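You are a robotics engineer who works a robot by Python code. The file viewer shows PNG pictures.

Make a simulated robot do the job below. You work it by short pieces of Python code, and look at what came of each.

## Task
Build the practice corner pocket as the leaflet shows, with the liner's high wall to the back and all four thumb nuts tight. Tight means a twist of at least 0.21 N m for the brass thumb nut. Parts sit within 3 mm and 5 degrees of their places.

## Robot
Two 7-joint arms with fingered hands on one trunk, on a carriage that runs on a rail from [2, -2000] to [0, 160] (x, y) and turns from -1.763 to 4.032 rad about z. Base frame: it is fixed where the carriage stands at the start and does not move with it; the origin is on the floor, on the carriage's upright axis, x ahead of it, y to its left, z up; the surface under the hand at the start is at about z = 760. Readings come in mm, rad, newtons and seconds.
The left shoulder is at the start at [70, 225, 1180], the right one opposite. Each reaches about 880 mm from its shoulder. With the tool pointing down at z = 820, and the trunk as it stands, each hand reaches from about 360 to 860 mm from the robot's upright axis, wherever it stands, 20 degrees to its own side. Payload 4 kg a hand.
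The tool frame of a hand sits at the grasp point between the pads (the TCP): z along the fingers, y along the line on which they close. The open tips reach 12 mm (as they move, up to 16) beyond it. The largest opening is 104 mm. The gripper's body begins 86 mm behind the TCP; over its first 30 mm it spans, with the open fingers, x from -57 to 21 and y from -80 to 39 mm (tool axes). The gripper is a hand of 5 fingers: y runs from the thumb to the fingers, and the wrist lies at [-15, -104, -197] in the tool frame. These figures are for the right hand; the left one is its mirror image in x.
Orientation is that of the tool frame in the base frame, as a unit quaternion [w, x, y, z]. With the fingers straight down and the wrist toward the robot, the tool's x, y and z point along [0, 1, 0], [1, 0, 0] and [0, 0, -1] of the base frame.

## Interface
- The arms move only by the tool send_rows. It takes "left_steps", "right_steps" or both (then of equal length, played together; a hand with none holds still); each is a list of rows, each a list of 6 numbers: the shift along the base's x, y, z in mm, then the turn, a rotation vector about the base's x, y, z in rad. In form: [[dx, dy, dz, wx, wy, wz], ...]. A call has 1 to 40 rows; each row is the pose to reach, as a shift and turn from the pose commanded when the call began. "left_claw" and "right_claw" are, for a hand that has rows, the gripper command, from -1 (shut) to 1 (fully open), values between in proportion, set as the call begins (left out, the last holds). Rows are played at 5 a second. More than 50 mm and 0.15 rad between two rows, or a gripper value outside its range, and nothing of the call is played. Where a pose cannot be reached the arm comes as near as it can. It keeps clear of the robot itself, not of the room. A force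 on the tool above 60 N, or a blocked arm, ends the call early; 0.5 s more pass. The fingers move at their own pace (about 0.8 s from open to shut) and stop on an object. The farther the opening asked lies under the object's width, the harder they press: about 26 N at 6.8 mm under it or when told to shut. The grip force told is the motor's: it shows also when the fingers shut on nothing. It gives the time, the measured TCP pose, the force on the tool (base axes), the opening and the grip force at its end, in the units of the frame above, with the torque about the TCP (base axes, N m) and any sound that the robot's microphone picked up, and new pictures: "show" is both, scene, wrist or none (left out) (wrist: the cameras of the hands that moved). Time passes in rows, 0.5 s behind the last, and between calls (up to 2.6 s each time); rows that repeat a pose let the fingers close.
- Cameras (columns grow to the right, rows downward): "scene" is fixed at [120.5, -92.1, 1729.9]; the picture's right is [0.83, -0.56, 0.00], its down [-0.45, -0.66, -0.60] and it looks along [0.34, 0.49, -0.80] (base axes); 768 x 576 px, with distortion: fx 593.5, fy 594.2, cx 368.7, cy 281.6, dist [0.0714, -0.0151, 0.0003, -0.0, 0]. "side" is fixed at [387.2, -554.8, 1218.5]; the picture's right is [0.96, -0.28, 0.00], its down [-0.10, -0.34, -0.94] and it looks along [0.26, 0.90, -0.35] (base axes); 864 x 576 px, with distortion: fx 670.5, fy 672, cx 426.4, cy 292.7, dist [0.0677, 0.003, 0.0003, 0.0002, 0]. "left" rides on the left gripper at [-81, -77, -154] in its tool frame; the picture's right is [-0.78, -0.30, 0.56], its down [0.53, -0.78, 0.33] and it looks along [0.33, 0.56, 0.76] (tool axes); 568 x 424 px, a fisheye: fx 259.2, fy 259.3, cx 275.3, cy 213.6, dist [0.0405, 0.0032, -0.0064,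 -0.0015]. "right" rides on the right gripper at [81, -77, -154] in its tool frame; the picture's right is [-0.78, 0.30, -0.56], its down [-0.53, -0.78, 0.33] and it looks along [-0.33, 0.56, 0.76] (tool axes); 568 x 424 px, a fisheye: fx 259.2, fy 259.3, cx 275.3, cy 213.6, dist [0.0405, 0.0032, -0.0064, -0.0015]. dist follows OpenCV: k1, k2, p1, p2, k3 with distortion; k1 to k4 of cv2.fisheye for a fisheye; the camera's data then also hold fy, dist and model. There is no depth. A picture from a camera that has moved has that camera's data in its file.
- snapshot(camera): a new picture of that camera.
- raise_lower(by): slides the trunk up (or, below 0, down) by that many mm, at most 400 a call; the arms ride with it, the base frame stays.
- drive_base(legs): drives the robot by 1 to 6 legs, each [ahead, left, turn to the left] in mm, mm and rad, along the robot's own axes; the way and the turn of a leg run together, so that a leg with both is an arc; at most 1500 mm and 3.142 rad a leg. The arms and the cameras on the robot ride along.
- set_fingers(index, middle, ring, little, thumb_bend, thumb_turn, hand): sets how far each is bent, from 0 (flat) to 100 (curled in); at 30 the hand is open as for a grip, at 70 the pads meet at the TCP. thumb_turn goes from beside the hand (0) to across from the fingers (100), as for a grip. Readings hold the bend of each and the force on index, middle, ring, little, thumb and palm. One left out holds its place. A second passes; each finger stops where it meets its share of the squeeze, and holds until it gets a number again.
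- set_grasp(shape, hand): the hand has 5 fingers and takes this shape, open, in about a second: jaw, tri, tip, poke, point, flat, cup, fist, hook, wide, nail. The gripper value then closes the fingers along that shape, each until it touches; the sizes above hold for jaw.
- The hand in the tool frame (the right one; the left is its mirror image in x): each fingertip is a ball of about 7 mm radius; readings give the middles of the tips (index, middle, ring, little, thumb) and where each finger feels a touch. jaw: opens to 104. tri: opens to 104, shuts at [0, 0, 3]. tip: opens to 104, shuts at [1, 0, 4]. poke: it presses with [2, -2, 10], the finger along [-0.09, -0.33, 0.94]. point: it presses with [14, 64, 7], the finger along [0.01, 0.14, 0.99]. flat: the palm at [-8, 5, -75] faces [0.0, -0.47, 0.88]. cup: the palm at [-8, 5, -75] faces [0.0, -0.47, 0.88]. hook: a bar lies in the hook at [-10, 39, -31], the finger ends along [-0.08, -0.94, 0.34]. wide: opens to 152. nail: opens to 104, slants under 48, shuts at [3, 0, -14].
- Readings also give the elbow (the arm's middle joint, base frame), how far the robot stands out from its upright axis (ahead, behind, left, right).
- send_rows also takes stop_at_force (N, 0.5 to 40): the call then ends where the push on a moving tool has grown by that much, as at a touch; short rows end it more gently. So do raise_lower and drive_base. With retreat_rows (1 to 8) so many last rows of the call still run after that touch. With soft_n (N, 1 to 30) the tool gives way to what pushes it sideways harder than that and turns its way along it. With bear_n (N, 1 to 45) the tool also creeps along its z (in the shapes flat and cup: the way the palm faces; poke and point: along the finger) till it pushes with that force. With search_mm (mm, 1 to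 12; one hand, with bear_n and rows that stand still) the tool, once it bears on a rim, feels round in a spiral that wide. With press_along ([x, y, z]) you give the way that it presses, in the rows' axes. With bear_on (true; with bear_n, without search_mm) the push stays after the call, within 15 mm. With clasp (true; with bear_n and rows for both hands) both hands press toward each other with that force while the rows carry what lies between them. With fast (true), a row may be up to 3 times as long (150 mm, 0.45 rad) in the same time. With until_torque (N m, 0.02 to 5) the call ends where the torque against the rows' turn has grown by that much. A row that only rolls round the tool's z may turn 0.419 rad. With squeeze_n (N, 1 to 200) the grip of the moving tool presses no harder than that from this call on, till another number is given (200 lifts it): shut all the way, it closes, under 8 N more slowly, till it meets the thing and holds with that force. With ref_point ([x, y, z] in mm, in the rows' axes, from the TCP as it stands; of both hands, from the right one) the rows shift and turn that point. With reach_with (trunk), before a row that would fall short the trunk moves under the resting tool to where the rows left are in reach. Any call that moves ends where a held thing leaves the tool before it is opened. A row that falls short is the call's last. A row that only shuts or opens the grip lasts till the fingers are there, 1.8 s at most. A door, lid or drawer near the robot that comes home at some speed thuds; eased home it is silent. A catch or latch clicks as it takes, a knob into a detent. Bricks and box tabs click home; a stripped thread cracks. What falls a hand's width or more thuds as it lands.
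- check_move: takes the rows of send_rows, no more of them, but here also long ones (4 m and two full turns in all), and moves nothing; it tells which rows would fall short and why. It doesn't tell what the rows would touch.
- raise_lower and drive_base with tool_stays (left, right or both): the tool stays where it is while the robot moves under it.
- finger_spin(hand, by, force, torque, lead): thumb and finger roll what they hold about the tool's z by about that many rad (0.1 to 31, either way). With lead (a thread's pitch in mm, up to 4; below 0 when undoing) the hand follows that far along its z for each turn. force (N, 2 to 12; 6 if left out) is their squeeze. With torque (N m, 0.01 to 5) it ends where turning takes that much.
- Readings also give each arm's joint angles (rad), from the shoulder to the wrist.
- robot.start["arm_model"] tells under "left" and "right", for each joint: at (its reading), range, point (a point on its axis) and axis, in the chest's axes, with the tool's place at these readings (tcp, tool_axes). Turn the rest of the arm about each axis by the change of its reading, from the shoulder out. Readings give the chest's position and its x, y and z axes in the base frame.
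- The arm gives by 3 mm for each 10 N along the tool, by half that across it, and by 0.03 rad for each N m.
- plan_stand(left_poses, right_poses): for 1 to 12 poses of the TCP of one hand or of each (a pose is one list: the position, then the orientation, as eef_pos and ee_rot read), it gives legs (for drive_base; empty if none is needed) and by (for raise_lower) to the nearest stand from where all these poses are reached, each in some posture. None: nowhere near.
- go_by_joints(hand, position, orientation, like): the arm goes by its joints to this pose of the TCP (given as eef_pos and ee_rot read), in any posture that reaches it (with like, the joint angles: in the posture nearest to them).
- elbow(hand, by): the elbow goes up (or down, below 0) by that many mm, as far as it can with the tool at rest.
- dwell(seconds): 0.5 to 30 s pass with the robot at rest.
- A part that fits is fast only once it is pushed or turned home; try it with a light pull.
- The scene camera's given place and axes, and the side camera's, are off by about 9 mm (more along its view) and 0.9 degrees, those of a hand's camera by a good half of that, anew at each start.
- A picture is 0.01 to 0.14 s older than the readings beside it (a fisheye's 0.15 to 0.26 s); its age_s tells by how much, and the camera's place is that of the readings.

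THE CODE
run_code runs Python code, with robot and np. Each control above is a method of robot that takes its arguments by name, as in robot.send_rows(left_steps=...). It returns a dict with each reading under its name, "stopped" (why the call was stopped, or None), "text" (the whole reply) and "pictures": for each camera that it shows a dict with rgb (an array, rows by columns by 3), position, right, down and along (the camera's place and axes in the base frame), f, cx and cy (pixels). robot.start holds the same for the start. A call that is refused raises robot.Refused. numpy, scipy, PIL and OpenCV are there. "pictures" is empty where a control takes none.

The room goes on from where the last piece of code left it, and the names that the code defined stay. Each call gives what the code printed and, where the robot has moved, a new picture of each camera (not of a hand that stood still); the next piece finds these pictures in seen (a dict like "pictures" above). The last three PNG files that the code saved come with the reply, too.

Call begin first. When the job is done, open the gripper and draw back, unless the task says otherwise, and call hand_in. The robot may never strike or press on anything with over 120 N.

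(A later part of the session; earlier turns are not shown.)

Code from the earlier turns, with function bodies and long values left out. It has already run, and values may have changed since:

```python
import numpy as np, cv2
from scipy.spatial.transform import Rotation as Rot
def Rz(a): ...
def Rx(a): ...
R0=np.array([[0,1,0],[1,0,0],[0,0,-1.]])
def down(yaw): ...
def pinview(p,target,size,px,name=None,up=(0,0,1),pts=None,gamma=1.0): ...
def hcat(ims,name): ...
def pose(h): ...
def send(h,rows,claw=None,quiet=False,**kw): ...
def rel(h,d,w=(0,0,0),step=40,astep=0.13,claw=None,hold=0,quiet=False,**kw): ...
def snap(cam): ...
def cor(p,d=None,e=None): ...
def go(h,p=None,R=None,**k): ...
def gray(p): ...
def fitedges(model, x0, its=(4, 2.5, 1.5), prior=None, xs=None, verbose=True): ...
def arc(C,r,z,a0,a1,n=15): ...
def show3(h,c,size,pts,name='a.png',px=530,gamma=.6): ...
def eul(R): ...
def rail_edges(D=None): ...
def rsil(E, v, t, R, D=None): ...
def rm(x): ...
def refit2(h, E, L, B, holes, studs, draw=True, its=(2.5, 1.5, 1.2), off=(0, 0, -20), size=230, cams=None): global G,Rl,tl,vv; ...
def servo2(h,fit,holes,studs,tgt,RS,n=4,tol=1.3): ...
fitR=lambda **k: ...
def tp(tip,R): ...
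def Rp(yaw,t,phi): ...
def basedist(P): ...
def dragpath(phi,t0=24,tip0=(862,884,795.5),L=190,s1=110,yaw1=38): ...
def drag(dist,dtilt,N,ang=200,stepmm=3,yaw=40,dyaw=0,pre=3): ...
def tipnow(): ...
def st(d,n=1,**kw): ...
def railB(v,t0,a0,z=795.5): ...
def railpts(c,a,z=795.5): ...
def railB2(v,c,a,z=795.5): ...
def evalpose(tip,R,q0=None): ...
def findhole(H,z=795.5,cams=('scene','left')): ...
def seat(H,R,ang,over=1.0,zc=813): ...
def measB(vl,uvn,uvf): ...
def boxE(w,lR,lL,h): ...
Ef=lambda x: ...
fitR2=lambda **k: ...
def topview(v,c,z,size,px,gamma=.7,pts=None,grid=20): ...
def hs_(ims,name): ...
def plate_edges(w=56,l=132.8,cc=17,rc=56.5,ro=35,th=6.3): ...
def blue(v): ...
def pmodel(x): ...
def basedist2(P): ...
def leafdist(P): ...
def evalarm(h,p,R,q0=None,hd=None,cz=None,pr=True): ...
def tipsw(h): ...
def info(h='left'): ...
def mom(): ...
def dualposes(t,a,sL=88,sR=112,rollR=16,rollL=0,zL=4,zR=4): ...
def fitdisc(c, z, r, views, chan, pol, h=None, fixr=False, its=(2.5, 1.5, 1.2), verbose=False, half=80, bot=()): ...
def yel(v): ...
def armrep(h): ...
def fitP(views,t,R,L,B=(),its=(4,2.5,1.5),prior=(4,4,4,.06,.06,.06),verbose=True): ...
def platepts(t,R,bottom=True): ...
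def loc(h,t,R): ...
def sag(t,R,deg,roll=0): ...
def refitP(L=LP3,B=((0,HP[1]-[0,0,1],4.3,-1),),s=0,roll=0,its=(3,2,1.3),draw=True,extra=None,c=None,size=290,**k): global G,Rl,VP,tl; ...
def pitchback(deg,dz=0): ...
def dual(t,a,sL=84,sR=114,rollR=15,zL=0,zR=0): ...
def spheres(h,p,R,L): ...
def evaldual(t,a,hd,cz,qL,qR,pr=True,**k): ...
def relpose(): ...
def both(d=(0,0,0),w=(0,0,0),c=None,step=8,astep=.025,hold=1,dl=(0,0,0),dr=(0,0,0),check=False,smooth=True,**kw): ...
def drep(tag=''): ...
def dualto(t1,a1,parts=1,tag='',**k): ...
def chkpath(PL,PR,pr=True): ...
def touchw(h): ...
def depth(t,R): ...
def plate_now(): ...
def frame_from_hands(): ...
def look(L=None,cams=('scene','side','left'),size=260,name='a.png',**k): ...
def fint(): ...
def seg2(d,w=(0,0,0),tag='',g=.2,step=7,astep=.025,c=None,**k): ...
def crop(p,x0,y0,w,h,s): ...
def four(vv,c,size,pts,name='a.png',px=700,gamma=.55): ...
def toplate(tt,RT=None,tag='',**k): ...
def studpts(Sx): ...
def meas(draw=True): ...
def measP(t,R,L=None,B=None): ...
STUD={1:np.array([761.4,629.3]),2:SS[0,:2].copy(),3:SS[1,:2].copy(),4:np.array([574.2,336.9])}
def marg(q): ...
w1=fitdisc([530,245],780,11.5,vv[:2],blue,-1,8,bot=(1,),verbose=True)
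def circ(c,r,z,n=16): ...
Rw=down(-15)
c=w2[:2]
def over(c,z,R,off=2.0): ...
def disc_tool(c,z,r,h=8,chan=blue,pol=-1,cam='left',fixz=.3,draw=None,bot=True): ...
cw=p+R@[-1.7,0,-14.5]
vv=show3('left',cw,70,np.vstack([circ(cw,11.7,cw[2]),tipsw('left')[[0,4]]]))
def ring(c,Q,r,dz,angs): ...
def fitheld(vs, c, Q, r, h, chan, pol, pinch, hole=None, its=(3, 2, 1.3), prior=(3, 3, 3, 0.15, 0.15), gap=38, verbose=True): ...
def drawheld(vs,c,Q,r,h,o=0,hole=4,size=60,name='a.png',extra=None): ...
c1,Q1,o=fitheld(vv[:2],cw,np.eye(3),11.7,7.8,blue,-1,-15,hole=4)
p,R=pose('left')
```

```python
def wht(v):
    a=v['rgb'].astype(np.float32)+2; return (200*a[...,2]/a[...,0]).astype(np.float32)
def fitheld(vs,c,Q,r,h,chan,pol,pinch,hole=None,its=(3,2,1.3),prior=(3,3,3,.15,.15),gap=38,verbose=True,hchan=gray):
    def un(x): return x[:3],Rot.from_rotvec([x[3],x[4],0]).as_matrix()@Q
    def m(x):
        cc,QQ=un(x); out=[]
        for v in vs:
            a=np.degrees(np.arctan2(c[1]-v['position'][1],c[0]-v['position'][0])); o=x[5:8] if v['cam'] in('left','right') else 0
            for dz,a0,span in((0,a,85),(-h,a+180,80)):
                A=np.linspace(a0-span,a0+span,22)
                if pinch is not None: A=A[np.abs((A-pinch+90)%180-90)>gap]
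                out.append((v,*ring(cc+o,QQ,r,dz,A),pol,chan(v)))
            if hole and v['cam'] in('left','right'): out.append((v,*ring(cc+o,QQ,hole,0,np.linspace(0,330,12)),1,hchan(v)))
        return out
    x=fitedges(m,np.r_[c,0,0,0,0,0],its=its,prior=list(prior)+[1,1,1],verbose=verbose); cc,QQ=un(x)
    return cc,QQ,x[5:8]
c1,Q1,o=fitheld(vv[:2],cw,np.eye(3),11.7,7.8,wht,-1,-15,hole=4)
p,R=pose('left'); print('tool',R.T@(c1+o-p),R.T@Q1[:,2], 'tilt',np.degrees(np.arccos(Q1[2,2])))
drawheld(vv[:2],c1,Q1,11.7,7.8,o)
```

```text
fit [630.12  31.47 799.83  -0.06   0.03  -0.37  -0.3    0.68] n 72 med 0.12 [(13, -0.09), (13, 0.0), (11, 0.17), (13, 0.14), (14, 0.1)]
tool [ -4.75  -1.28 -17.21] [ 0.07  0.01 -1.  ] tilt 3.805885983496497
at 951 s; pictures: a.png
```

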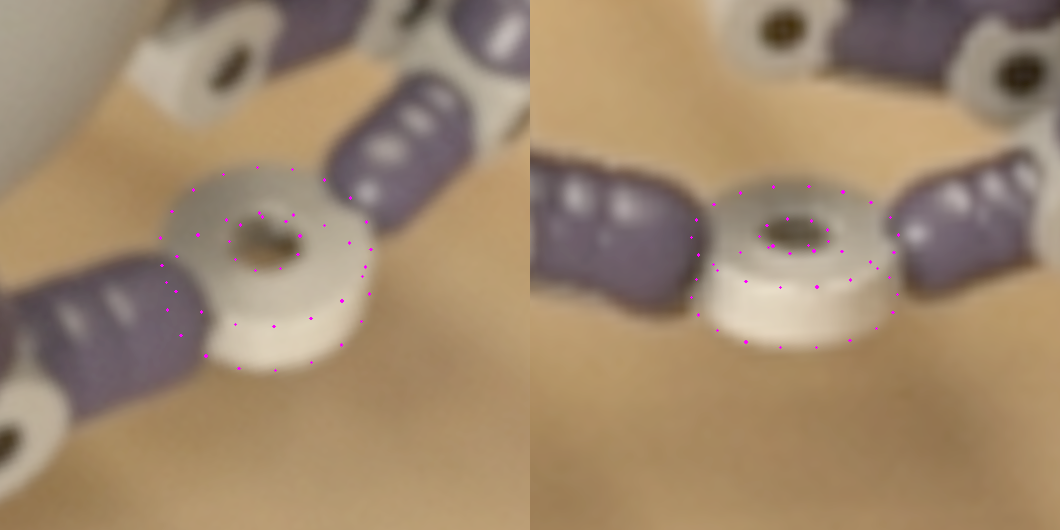

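```python
qW=np.array([-3.2,-.3,-15.3]); nW=np.array([.06,.01,-1]); nW/=np.linalg.norm(nW)
def levelR(yaw,n):
    R=down(yaw); a=R@n; return Rot.align_vectors([[0,0,1]],[a])[0].as_matrix()@R
def tcp_for(c,R,q): return np.array(c,float)-R@q
RS=levelR(-28,nW); print(eul(RS@R0.T))
go('left',[632,60,950],Rw,step=30,quiet=True)
go('left',tcp_for(np.r_[STUD[1],975],RS,qW),RS,step=30); armrep('left')
go('left',tcp_for(np.r_[STUD[1],936],RS,qW),RS,step=12,hold=2); armrep('left'); info('left')
p,R=pose('left'); cw=p+R@qW
vv=show3('left',np.r_[STUD[1],922],70,np.vstack([circ(cw,11.7,cw[2]),studpts(STUD[1])]))
```

```text
[-28.02  -0.57   3.43]
t=957.4 left p=[764.3 633.3 957.9] yaw,ry,rx=[-28.02  -0.73   3.44] F=[ 0.3 -0.2 -0.3] T=[0.03 0.03 0.03] w=18.9 g=5.5 ff=[5.7, 0.0, 0.0, 0.0, 5.8, 0.0] stop=None
   > left joints allow a turn about the tool's z of: [0.175, -2.269]
   q [1.121, 1.124, -0.707, 0.71, 1.506, -1.183, -0.789] elbow [364.9, 596.5, 1119.5] arm-base 252 chest [   0.2  159.4 1175.8]
t=958.7 left p=[763.4 631.6 920.3] yaw,ry,rx=[-28.01  -0.53   3.56] F=[ 0.1 -0.1  0.2] T=[0.   0.02 0.  ] w=18.9 g=5.5 ff=[5.7, 0.1, 0.0, 0.0, 5.7, 0.0] stop=None
   > left joints allow a turn about the tool's z of: [0.175, -2.269]
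   q [1.028, 1.114, -0.686, 0.705, 1.539, -1.117, -0.817] elbow [364.3, 593.9, 1101.9] arm-base 218 chest [   0.5  159.2 1175.8]
   tips [-2.7, 16.0, -14.4] [-3.0, -17.8, -15.3] touch [[-1.2, 11.6, -11.7], [-3.9, -11.9, -13.6]]
at 959 s; pictures: scene, left, side, a.png
```

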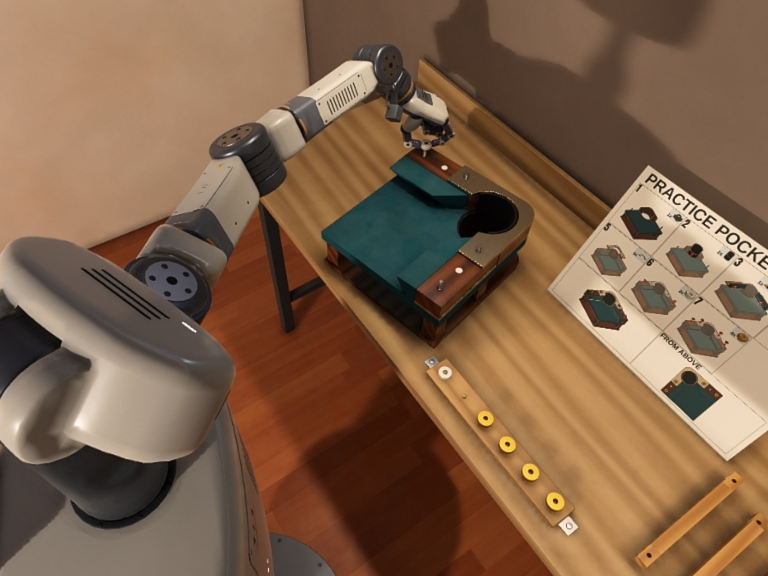

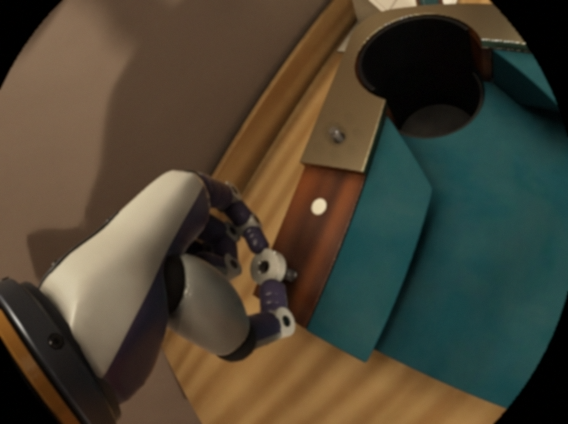

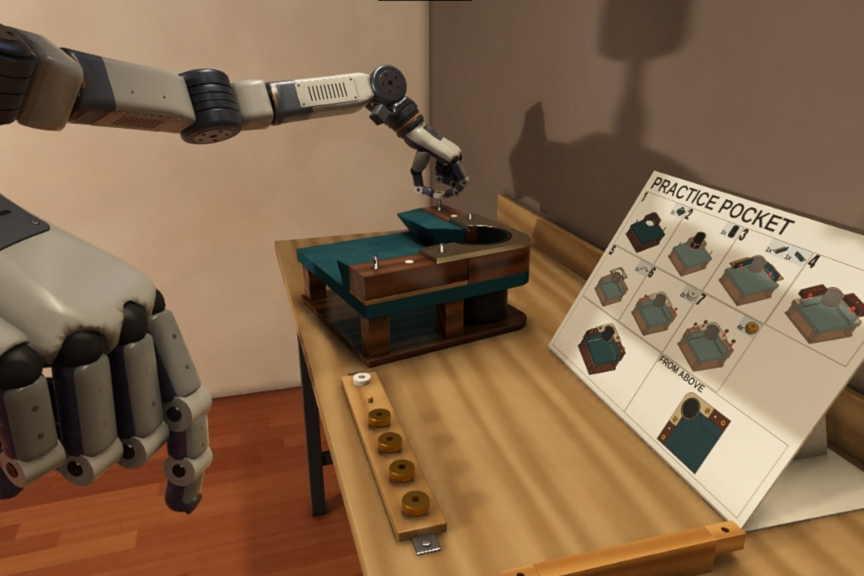

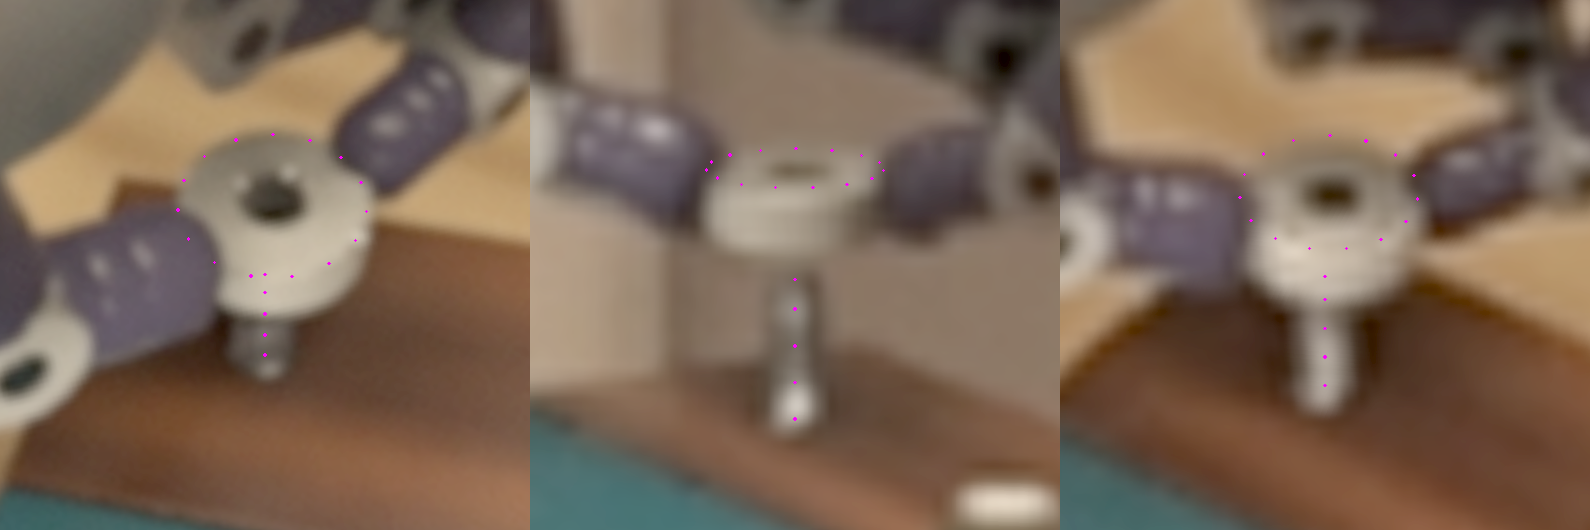

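```python
def viewstud(k,zc=920,size=50,cams=('left','side','scene'),name='a.png',gamma=.6,extra=None):
    vv=[cor(snap(c)) for c in cams]; ims=[]
    for v in vv:
        im=np.array(pinview(v,np.r_[STUD[k],zc],size,500,gamma=gamma,pts=extra)).copy()
        for mm in range(-20,21):
            x=int(round(249.5+mm*500/size))
            if 0<=x<500:
                L=14 if mm%5==0 else 6; im[:L,x]=(0,255,255); im[-L:,x]=(0,255,255)
        im[::6,250]=(255,0,255); ims.append(im)
        a=np.arctan2(v['position'][1]-STUD[k][1],v['position'][0]-STUD[k][0]); print(v['cam'],'right dir',np.round([-np.sin(a),np.cos(a)],2))
    hs_(ims,name); return vv
r=rel('left',[.2,1.5,-4.5],step=2,hold=2)
vv=viewstud(1)
```

```text
t=959.8 left p=[763.1 633.6 917.5] yaw,ry,rx=[-28.01  -0.53   3.56] F=[-0.3 -1.  -1.1] T=[ 0.02 -0.02 -0.01] w=18.9 g=4.9 ff=[5.7, 0.0, 0.0, 0.0, 5.7, 0.0] stop=None
   > left joints allow a turn about the tool's z of: [0.175, -2.269]
left right dir [ 0.41 -0.91]
side right dir [ 0.95 -0.3 ]
scene right dir [ 0.75 -0.66]
at 960 s; pictures: scene, left, side, a.png
```

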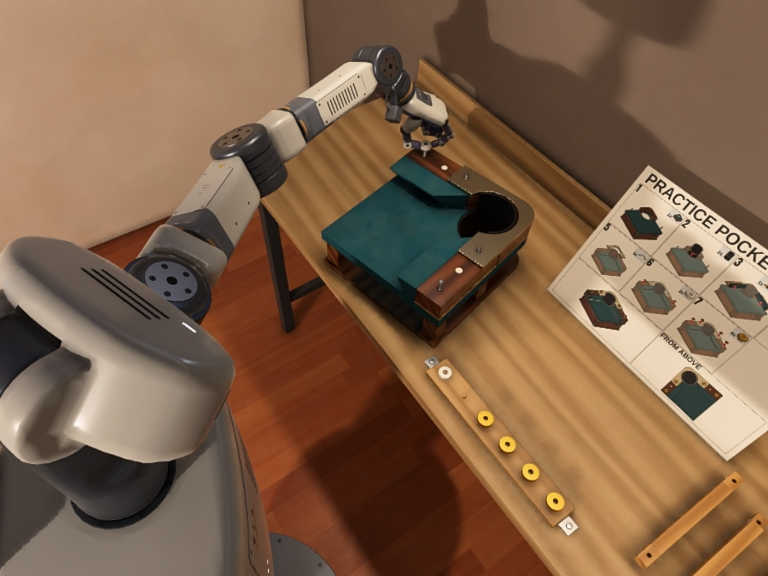

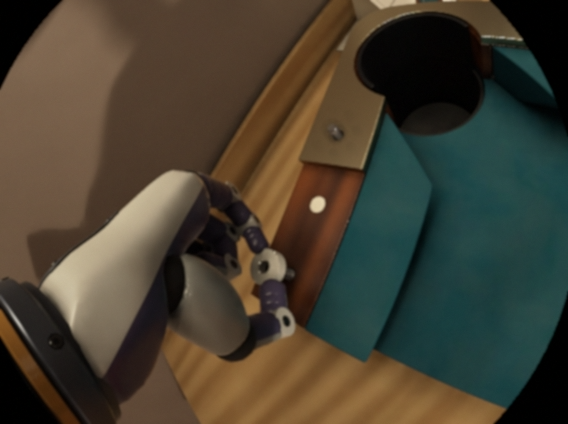

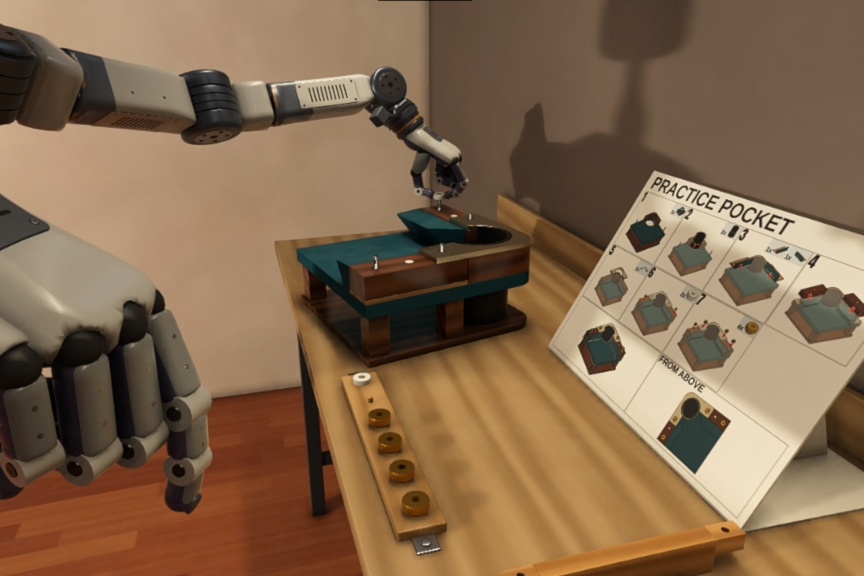

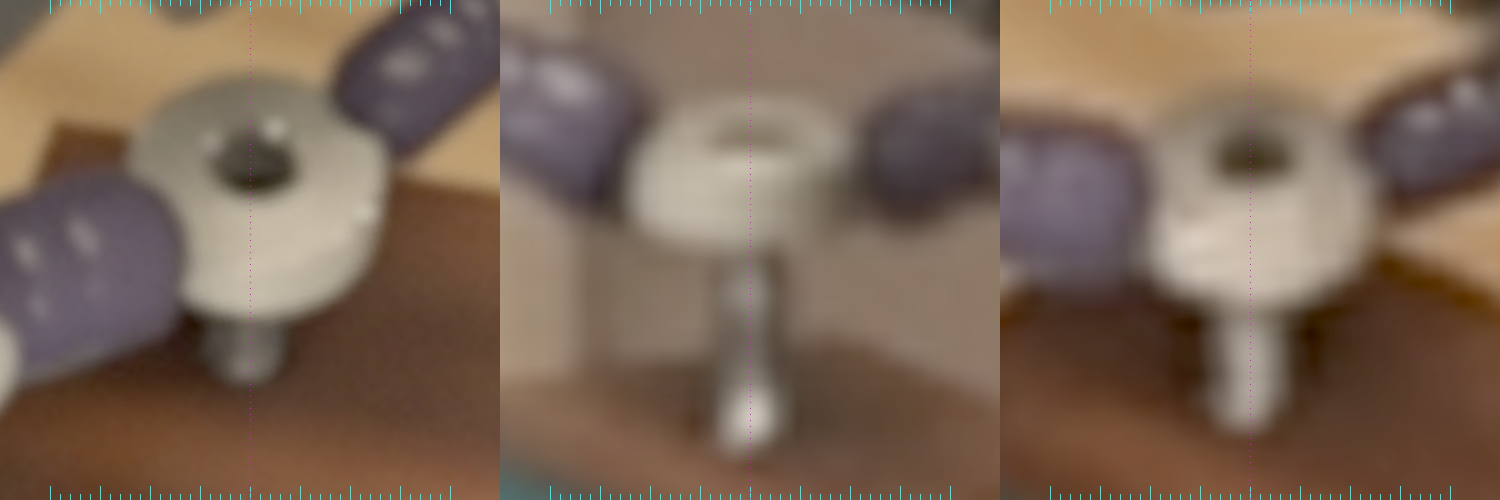

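```python
r=rel('left',[0,1.3,-1],step=2,hold=2)
vv=viewstud(1)
```

```text
t=960.5 left p=[762.6 633.4 916.9] yaw,ry,rx=[-28.01  -0.53   3.56] F=[ 0.4 -0.3  0. ] T=[ 0.01  0.   -0.03] w=18.9 g=4.5 ff=[5.7, 0.0, 0.0, 0.0, 5.7, 0.0] stop=None
   > left joints allow a turn about the tool's z of: [0.175, -2.269]
left right dir [ 0.4  -0.92]
side right dir [ 0.95 -0.3 ]
scene right dir [ 0.75 -0.66]
at 961 s; pictures: scene, side, a.png
```

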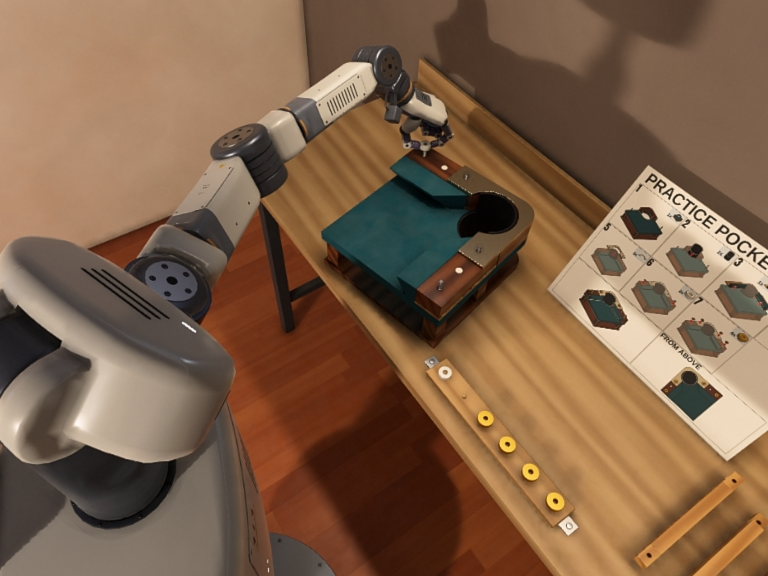

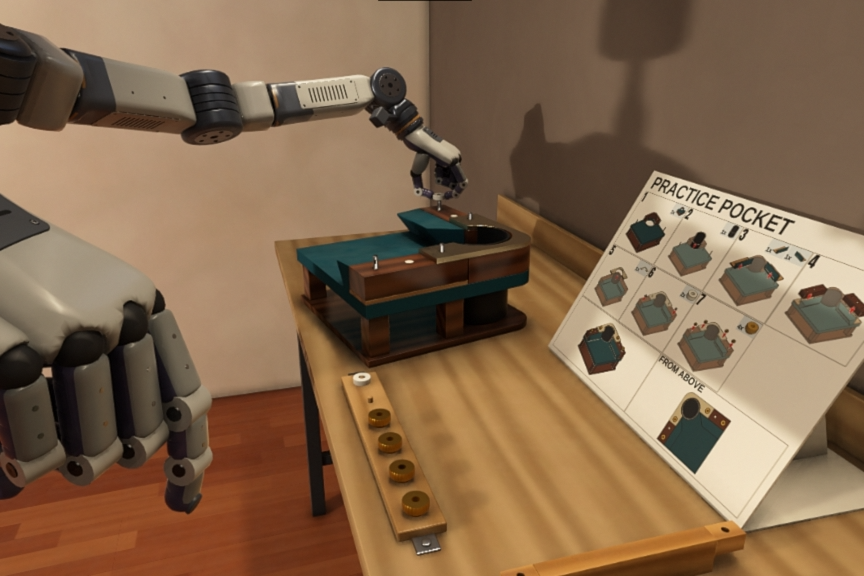

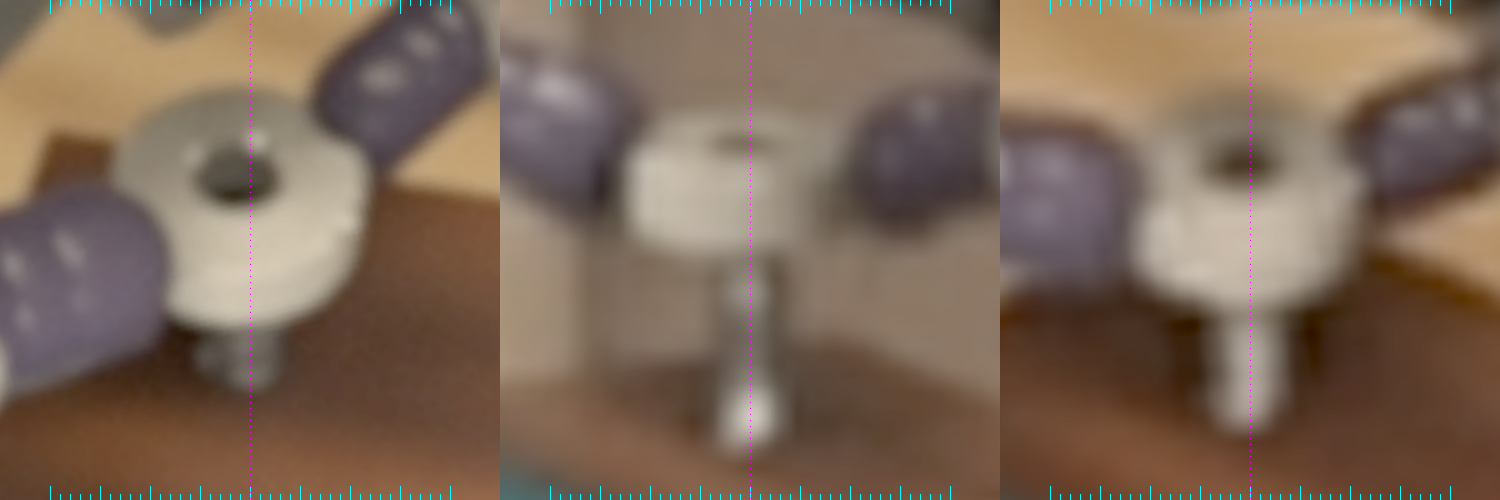

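```python
r=rel('left',[.3,0,-8],step=1,hold=1,stop_at_force=1.8); info('left')
vv=viewstud(1,915)
```

```text
t=962.7 left p=[763.5 635.8 907.9] yaw,ry,rx=[-28.01  -0.53   3.56] F=[ 0.5 -1.3 -0.4] T=[0.   0.02 0.02] w=18.9 g=4.8 ff=[5.8, 0.0, 0.0, 0.0, 5.7, 0.0] stop=None
   > left joints allow a turn about the tool's z of: [0.175, -2.269]
   tips [-2.7, 16.0, -14.4] [-3.0, -17.8, -15.3] touch [[-1.9, 10.9, -12.6], [-3.1, -12.7, -13.8]]
left right dir [ 0.4  -0.92]
side right dir [ 0.95 -0.3 ]
scene right dir [ 0.75 -0.66]
at 963 s; pictures: scene, left, side, a.png
```

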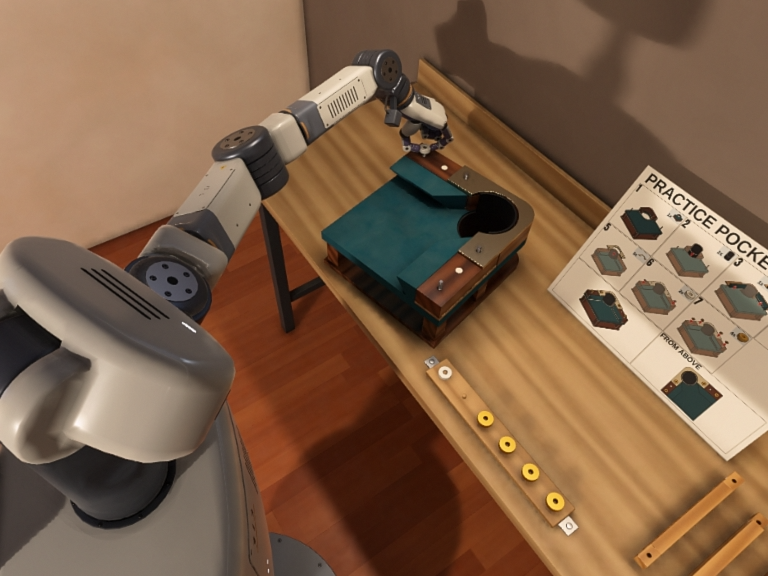

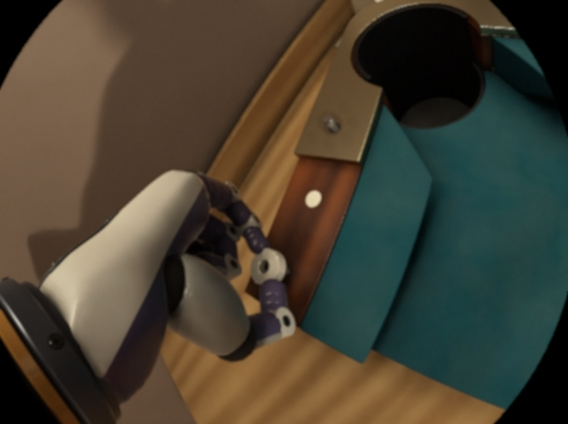

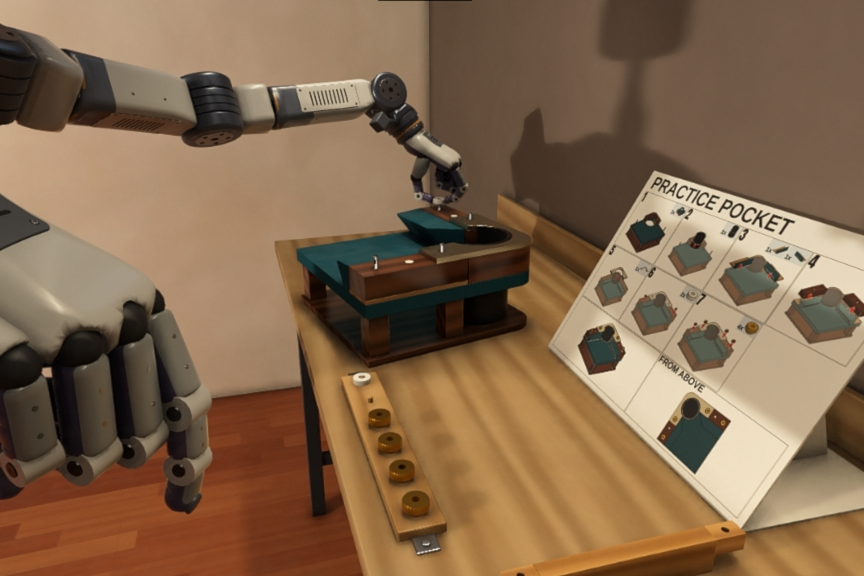

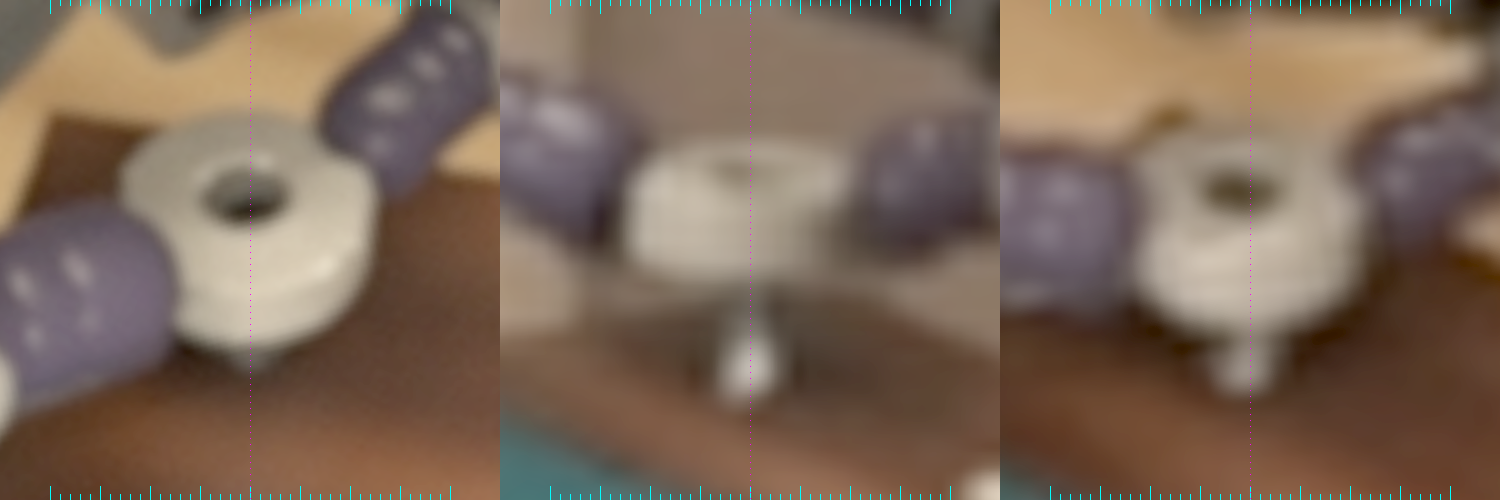

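```python
r=rel('left',[0,0,-17],step=1,hold=1,stop_at_force=1.8); info('left')
vv=viewstud(1,910)
```

```text
t=966.2 left p=[762.  634.4 897.1] yaw,ry,rx=[-28.11  -0.47   3.46] F=[ 0.7 -0.1  0.2] T=[0.   0.02 0.01] w=18.7 g=4.7 ff=[5.1, 0.0, 0.1, 0.0, 4.7, 0.0] stop=stopped in row 15 (left hand): the force on the tool changed by as much as was asked; the commanded pose now lies on the row's line, as far along as the tool got
   > left joints allow a turn about the tool's z of: [0.175, -2.269]
   > stopped in row 15 (left hand): the force on the tool changed by as much as was asked; the commanded pose now lies on the row's line, as far along as the tool got
   tips [-2.7, 16.0, -14.4] [-3.0, -17.8, -15.3] touch [[-2.6, 10.9, -12.3], [-2.6, -12.1, -14.4]]
left right dir [ 0.4  -0.92]
side right dir [ 0.95 -0.3 ]
scene right dir [ 0.75 -0.66]
at 966 s; pictures: scene, left, side, a.png
```

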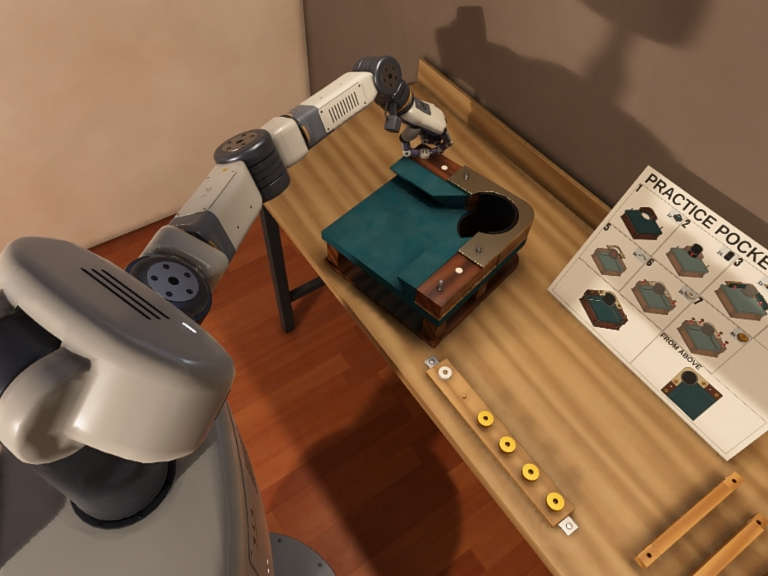

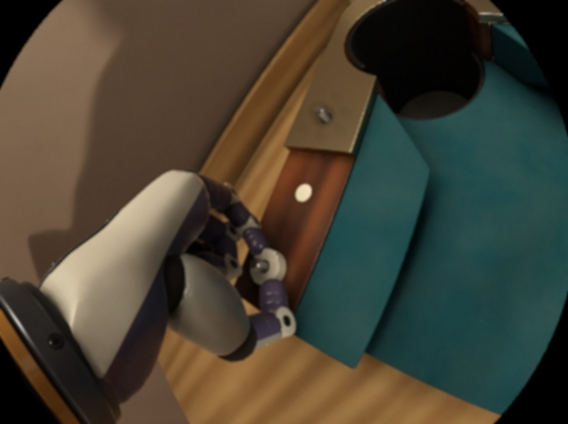

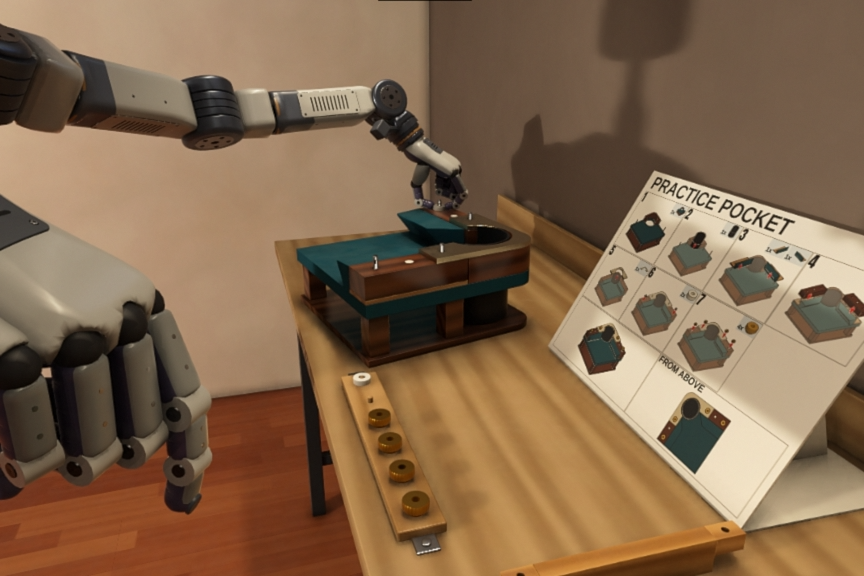

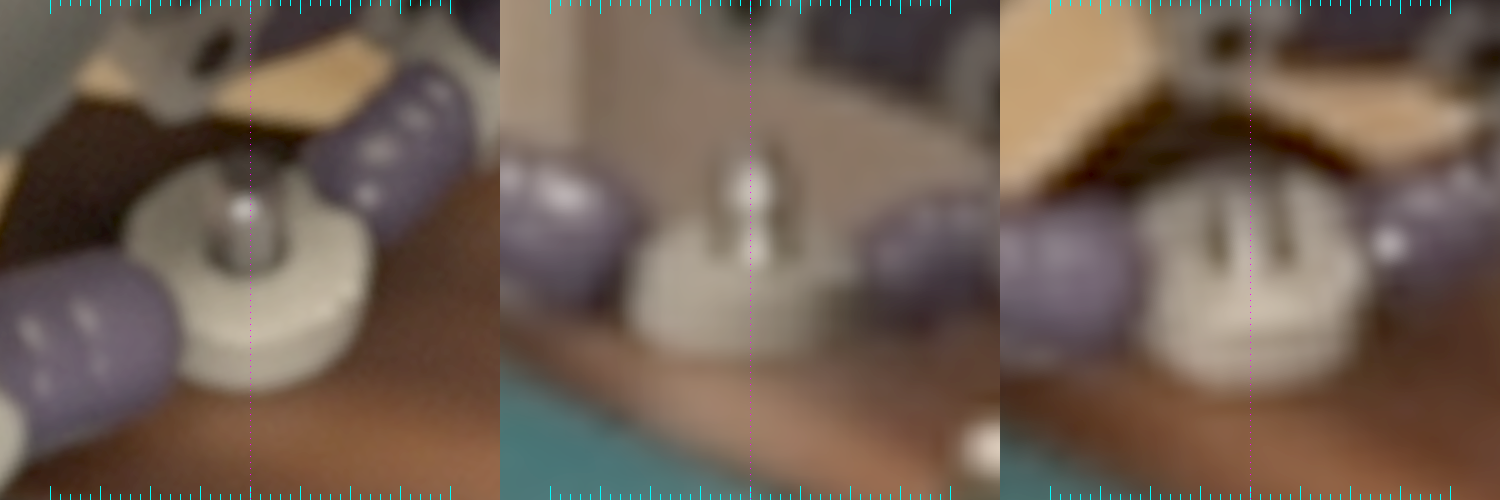

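```python
r=rel('left',[0,0,-4],step=.7,hold=1,stop_at_force=1.8); info('left')
r=send('left',[[0]*6]*3,claw=-.33,squeeze_n=200)
r=rel('left',[0,0,35],step=8,hold=2)
vv=viewstud(1,910,extra=np.vstack([circ(STUD[1],11.7,909),circ(STUD[1],11.7,901)]))
```

```text
t=967.5 left p=[761.9 634.4 897.3] yaw,ry,rx=[-27.85  -0.48   3.46] F=[ 0.5 -0.1  0.8] T=[0.   0.02 0.03] w=18.3 g=4.8 ff=[5.1, 0.0, 0.0, 0.0, 5.8, 0.0] stop=stopped in row 4 (left hand): the force on the tool changed by as much as was asked; the commanded pose now lies on the row's line, as far along as the tool got
   > left joints allow a turn about the tool's z of: [0.175, -2.269]
   > stopped in row 4 (left hand): the force on the tool changed by as much as was asked; the commanded pose now lies on the row's line, as far along as the tool got
   tips [-2.7, 16.0, -14.4] [-3.0, -17.8, -15.3] touch [[-2.0, 11.3, -12.6], [-2.5, -13.0, -13.2]]
t=969.0 left p=[762.3 634.2 897.3] yaw,ry,rx=[-27.85  -0.48   3.46] F=[ 0.5 -0.6  0.9] T=[-0.02  0.02 -0.01] w=36.3 g=0.1 ff=[1.0, 0.0, 0.0, 0.0, 0.1, 0.0] stop=None
   > left joints allow a turn about the tool's z of: [0.175, -2.269]
t=970.5 left p=[763.5 635.1 930.9] yaw,ry,rx=[-27.85  -0.48   3.46] F=[ 0.6 -0.1 -0.5] T=[-0.01  0.    0.01] w=35.3 g=0.0 ff=[0.0, 0.0, 0.2, 0.0, 0.0, 0.0] stop=None
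   > left joints allow a turn about the tool's z of: [0.175, -2.269]
left right dir [ 0.39 -0.92]
side right dir [ 0.95 -0.3 ]
scene right dir [ 0.75 -0.66]
at 971 s; pictures: scene, left, side, a.png
```

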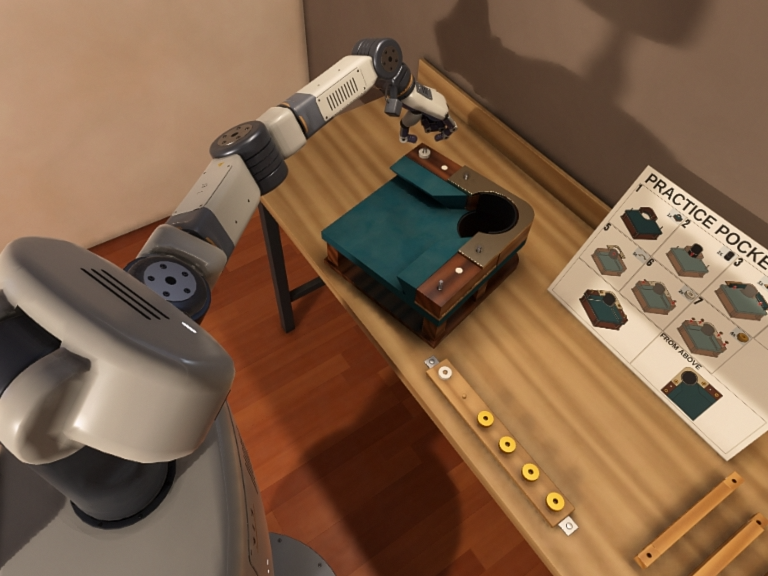

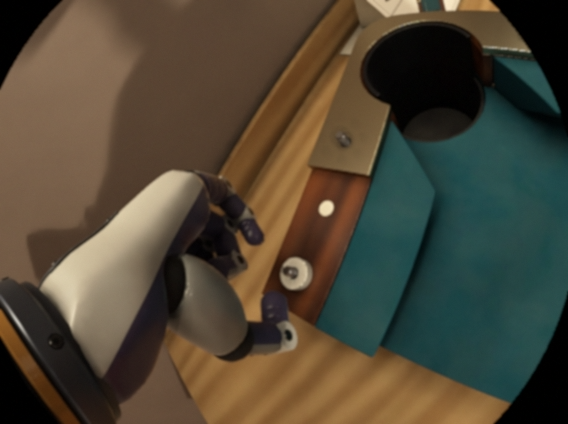

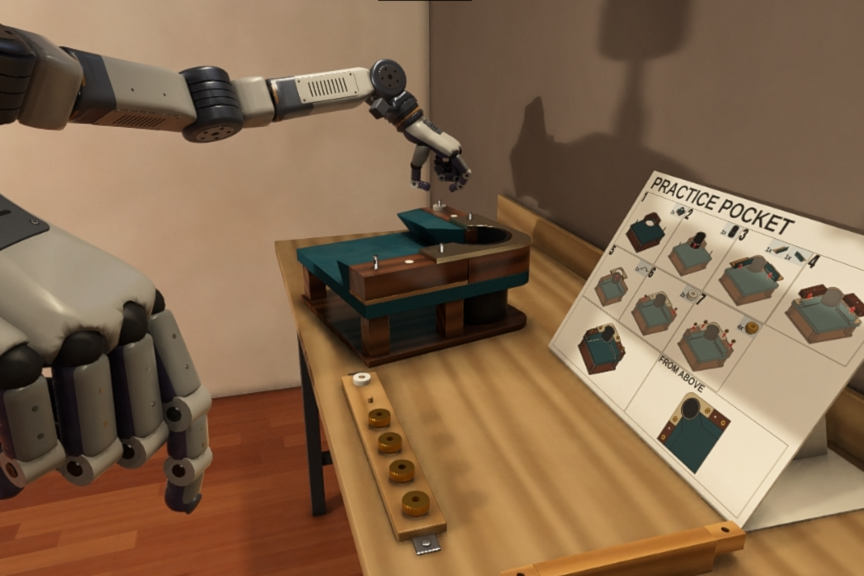

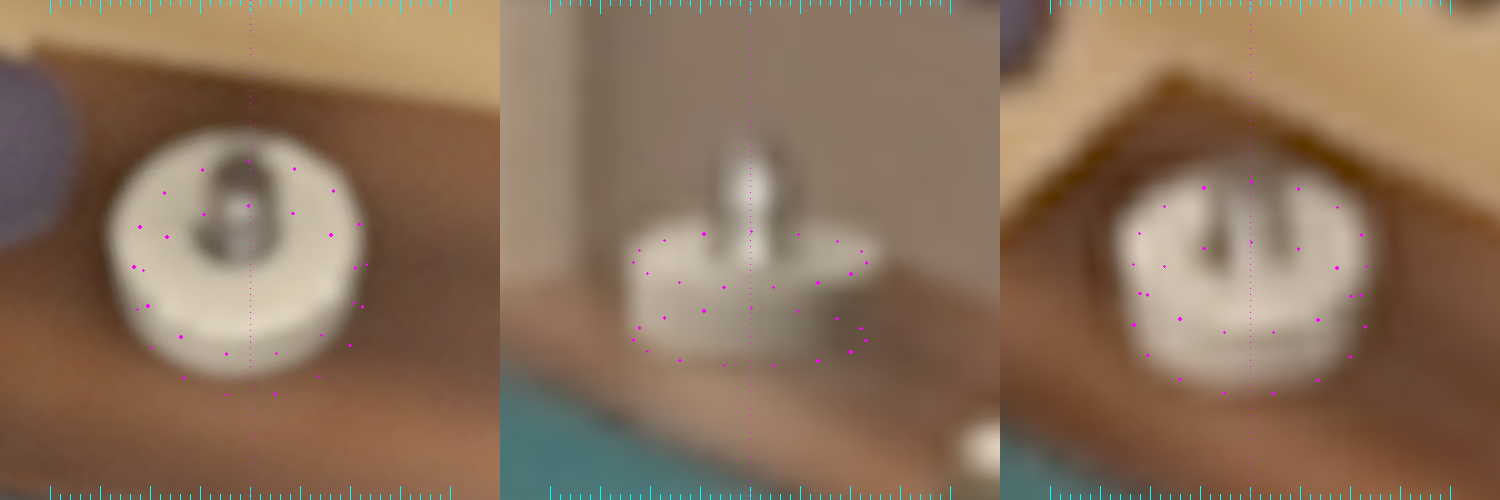

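```python
def clr(p,R,q0=None):
    q,e,L=evalarm('left',p,R,q0,None,None,False); A,ra=spheres('left',p,R,L); d=basedist2(A)-ra; return e,marg(q),d.min(),d.argmin()
for yaw in(-45,-30,-15,0,15):
    o=[]
    for roll in(0,8,15):
        R=Rz(yaw)@Rx(roll)@R0; p=np.array([530,244.6,779.5])-R@[-2.5,0,-14.4]
        o.append('roll %d: e%.0f m%.2f clr %.0f(%d)'%(roll,*clr(p,R)))
    print(yaw,' | '.join(o))
```

```text
-45 roll 0: e0 m0.54 clr -0(8) | roll 8: e0 m0.49 clr 13(8) | roll 15: e0 m0.45 clr 25(8)
-30 roll 0: e0 m0.48 clr 7(8) | roll 8: e0 m0.45 clr 17(7) | roll 15: e0 m0.44 clr 26(7)
-15 roll 0: e0 m0.45 clr -1(7) | roll 8: e0 m0.45 clr 10(7) | roll 15: e0 m0.46 clr 17(5)
0 roll 0: e0 m0.45 clr -7(5) | roll 8: e0 m0.43 clr 1(5) | roll 15: e0 m0.33 clr 9(5)
15 roll 0: e0 m0.38 clr -8(5) | roll 8: e0 m0.25 clr -3(5) | roll 15: e0 m0.14 clr 4(5)
at 971 s; pictures: none, as the robot has not moved
```

```python
Rw=Rz(-30)@Rx(12)@R0; c=w1[:2]; qT=np.array([-2.4,0,-14.4])
go('left',[740,590,985],RS,step=30,quiet=True)
go('left',[520,215,975],Rw,step=35,quiet=True)
go('left',tcp_for([c[0]-3,c[1]-15,850],Rw,qT),Rw,step=25,stop_at_force=6); armrep('left')
go('left',tcp_for([c[0],c[1],795],Rw,qT),Rw,step=10,hold=2,stop_at_force=4); armrep('left')
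x,q,v=disc_tool(c,780.8,11.7,chan=wht)
vv=show3('left',np.r_[c,785],110,np.vstack([circ(c,11.6,780.8),tipsw('left')[[0,4]]]))
```

```text
t=981.3 left p=[528.8 234.  836.8] yaw,ry,rx=[-30.15   0.16  12.15] F=[-0.4  0.4 -0.5] T=[ 0.02 -0.01  0.  ] w=35.3 g=0.1 ff=[0.1, 0.0, 0.1, 0.1, 0.0, 0.0] stop=None
   > left joints allow a turn about the tool's z of: [4.014, -0.873]
   q [0.703, 0.988, -1.049, 2.197, 0.464, -1.347, 0.829] elbow [346.5, 573.7, 1025.2] arm-base 182 chest [  -0.1  160.  1170.6]
t=984.1 left p=[533.2 248.8 781.7] yaw,ry,rx=[-30.15   0.16  12.15] F=[0.6 1.2 0.8] T=[0.02 0.03 0.  ] w=35.3 g=0.1 ff=[0.1, 0.0, 0.0, 0.1, 0.1, 0.0] stop=None
   > left joints allow a turn about the tool's z of: [4.014, -1.745]
   q [0.611, 1.004, -1.098, 2.107, 0.356, -1.194, 0.859] elbow [334.4, 579.7, 1014.7] arm-base 143 chest [  -0.1  159.8 1170.9]
fit [528.71 243.46 780.83  12.12] n 40 med 0.12 [(18, -0.04), (18, 0.03)]
  disc in tool [-6.9 -1.2 -0.6] r 12.1
at 984 s; pictures: scene, left, side, a.png
```

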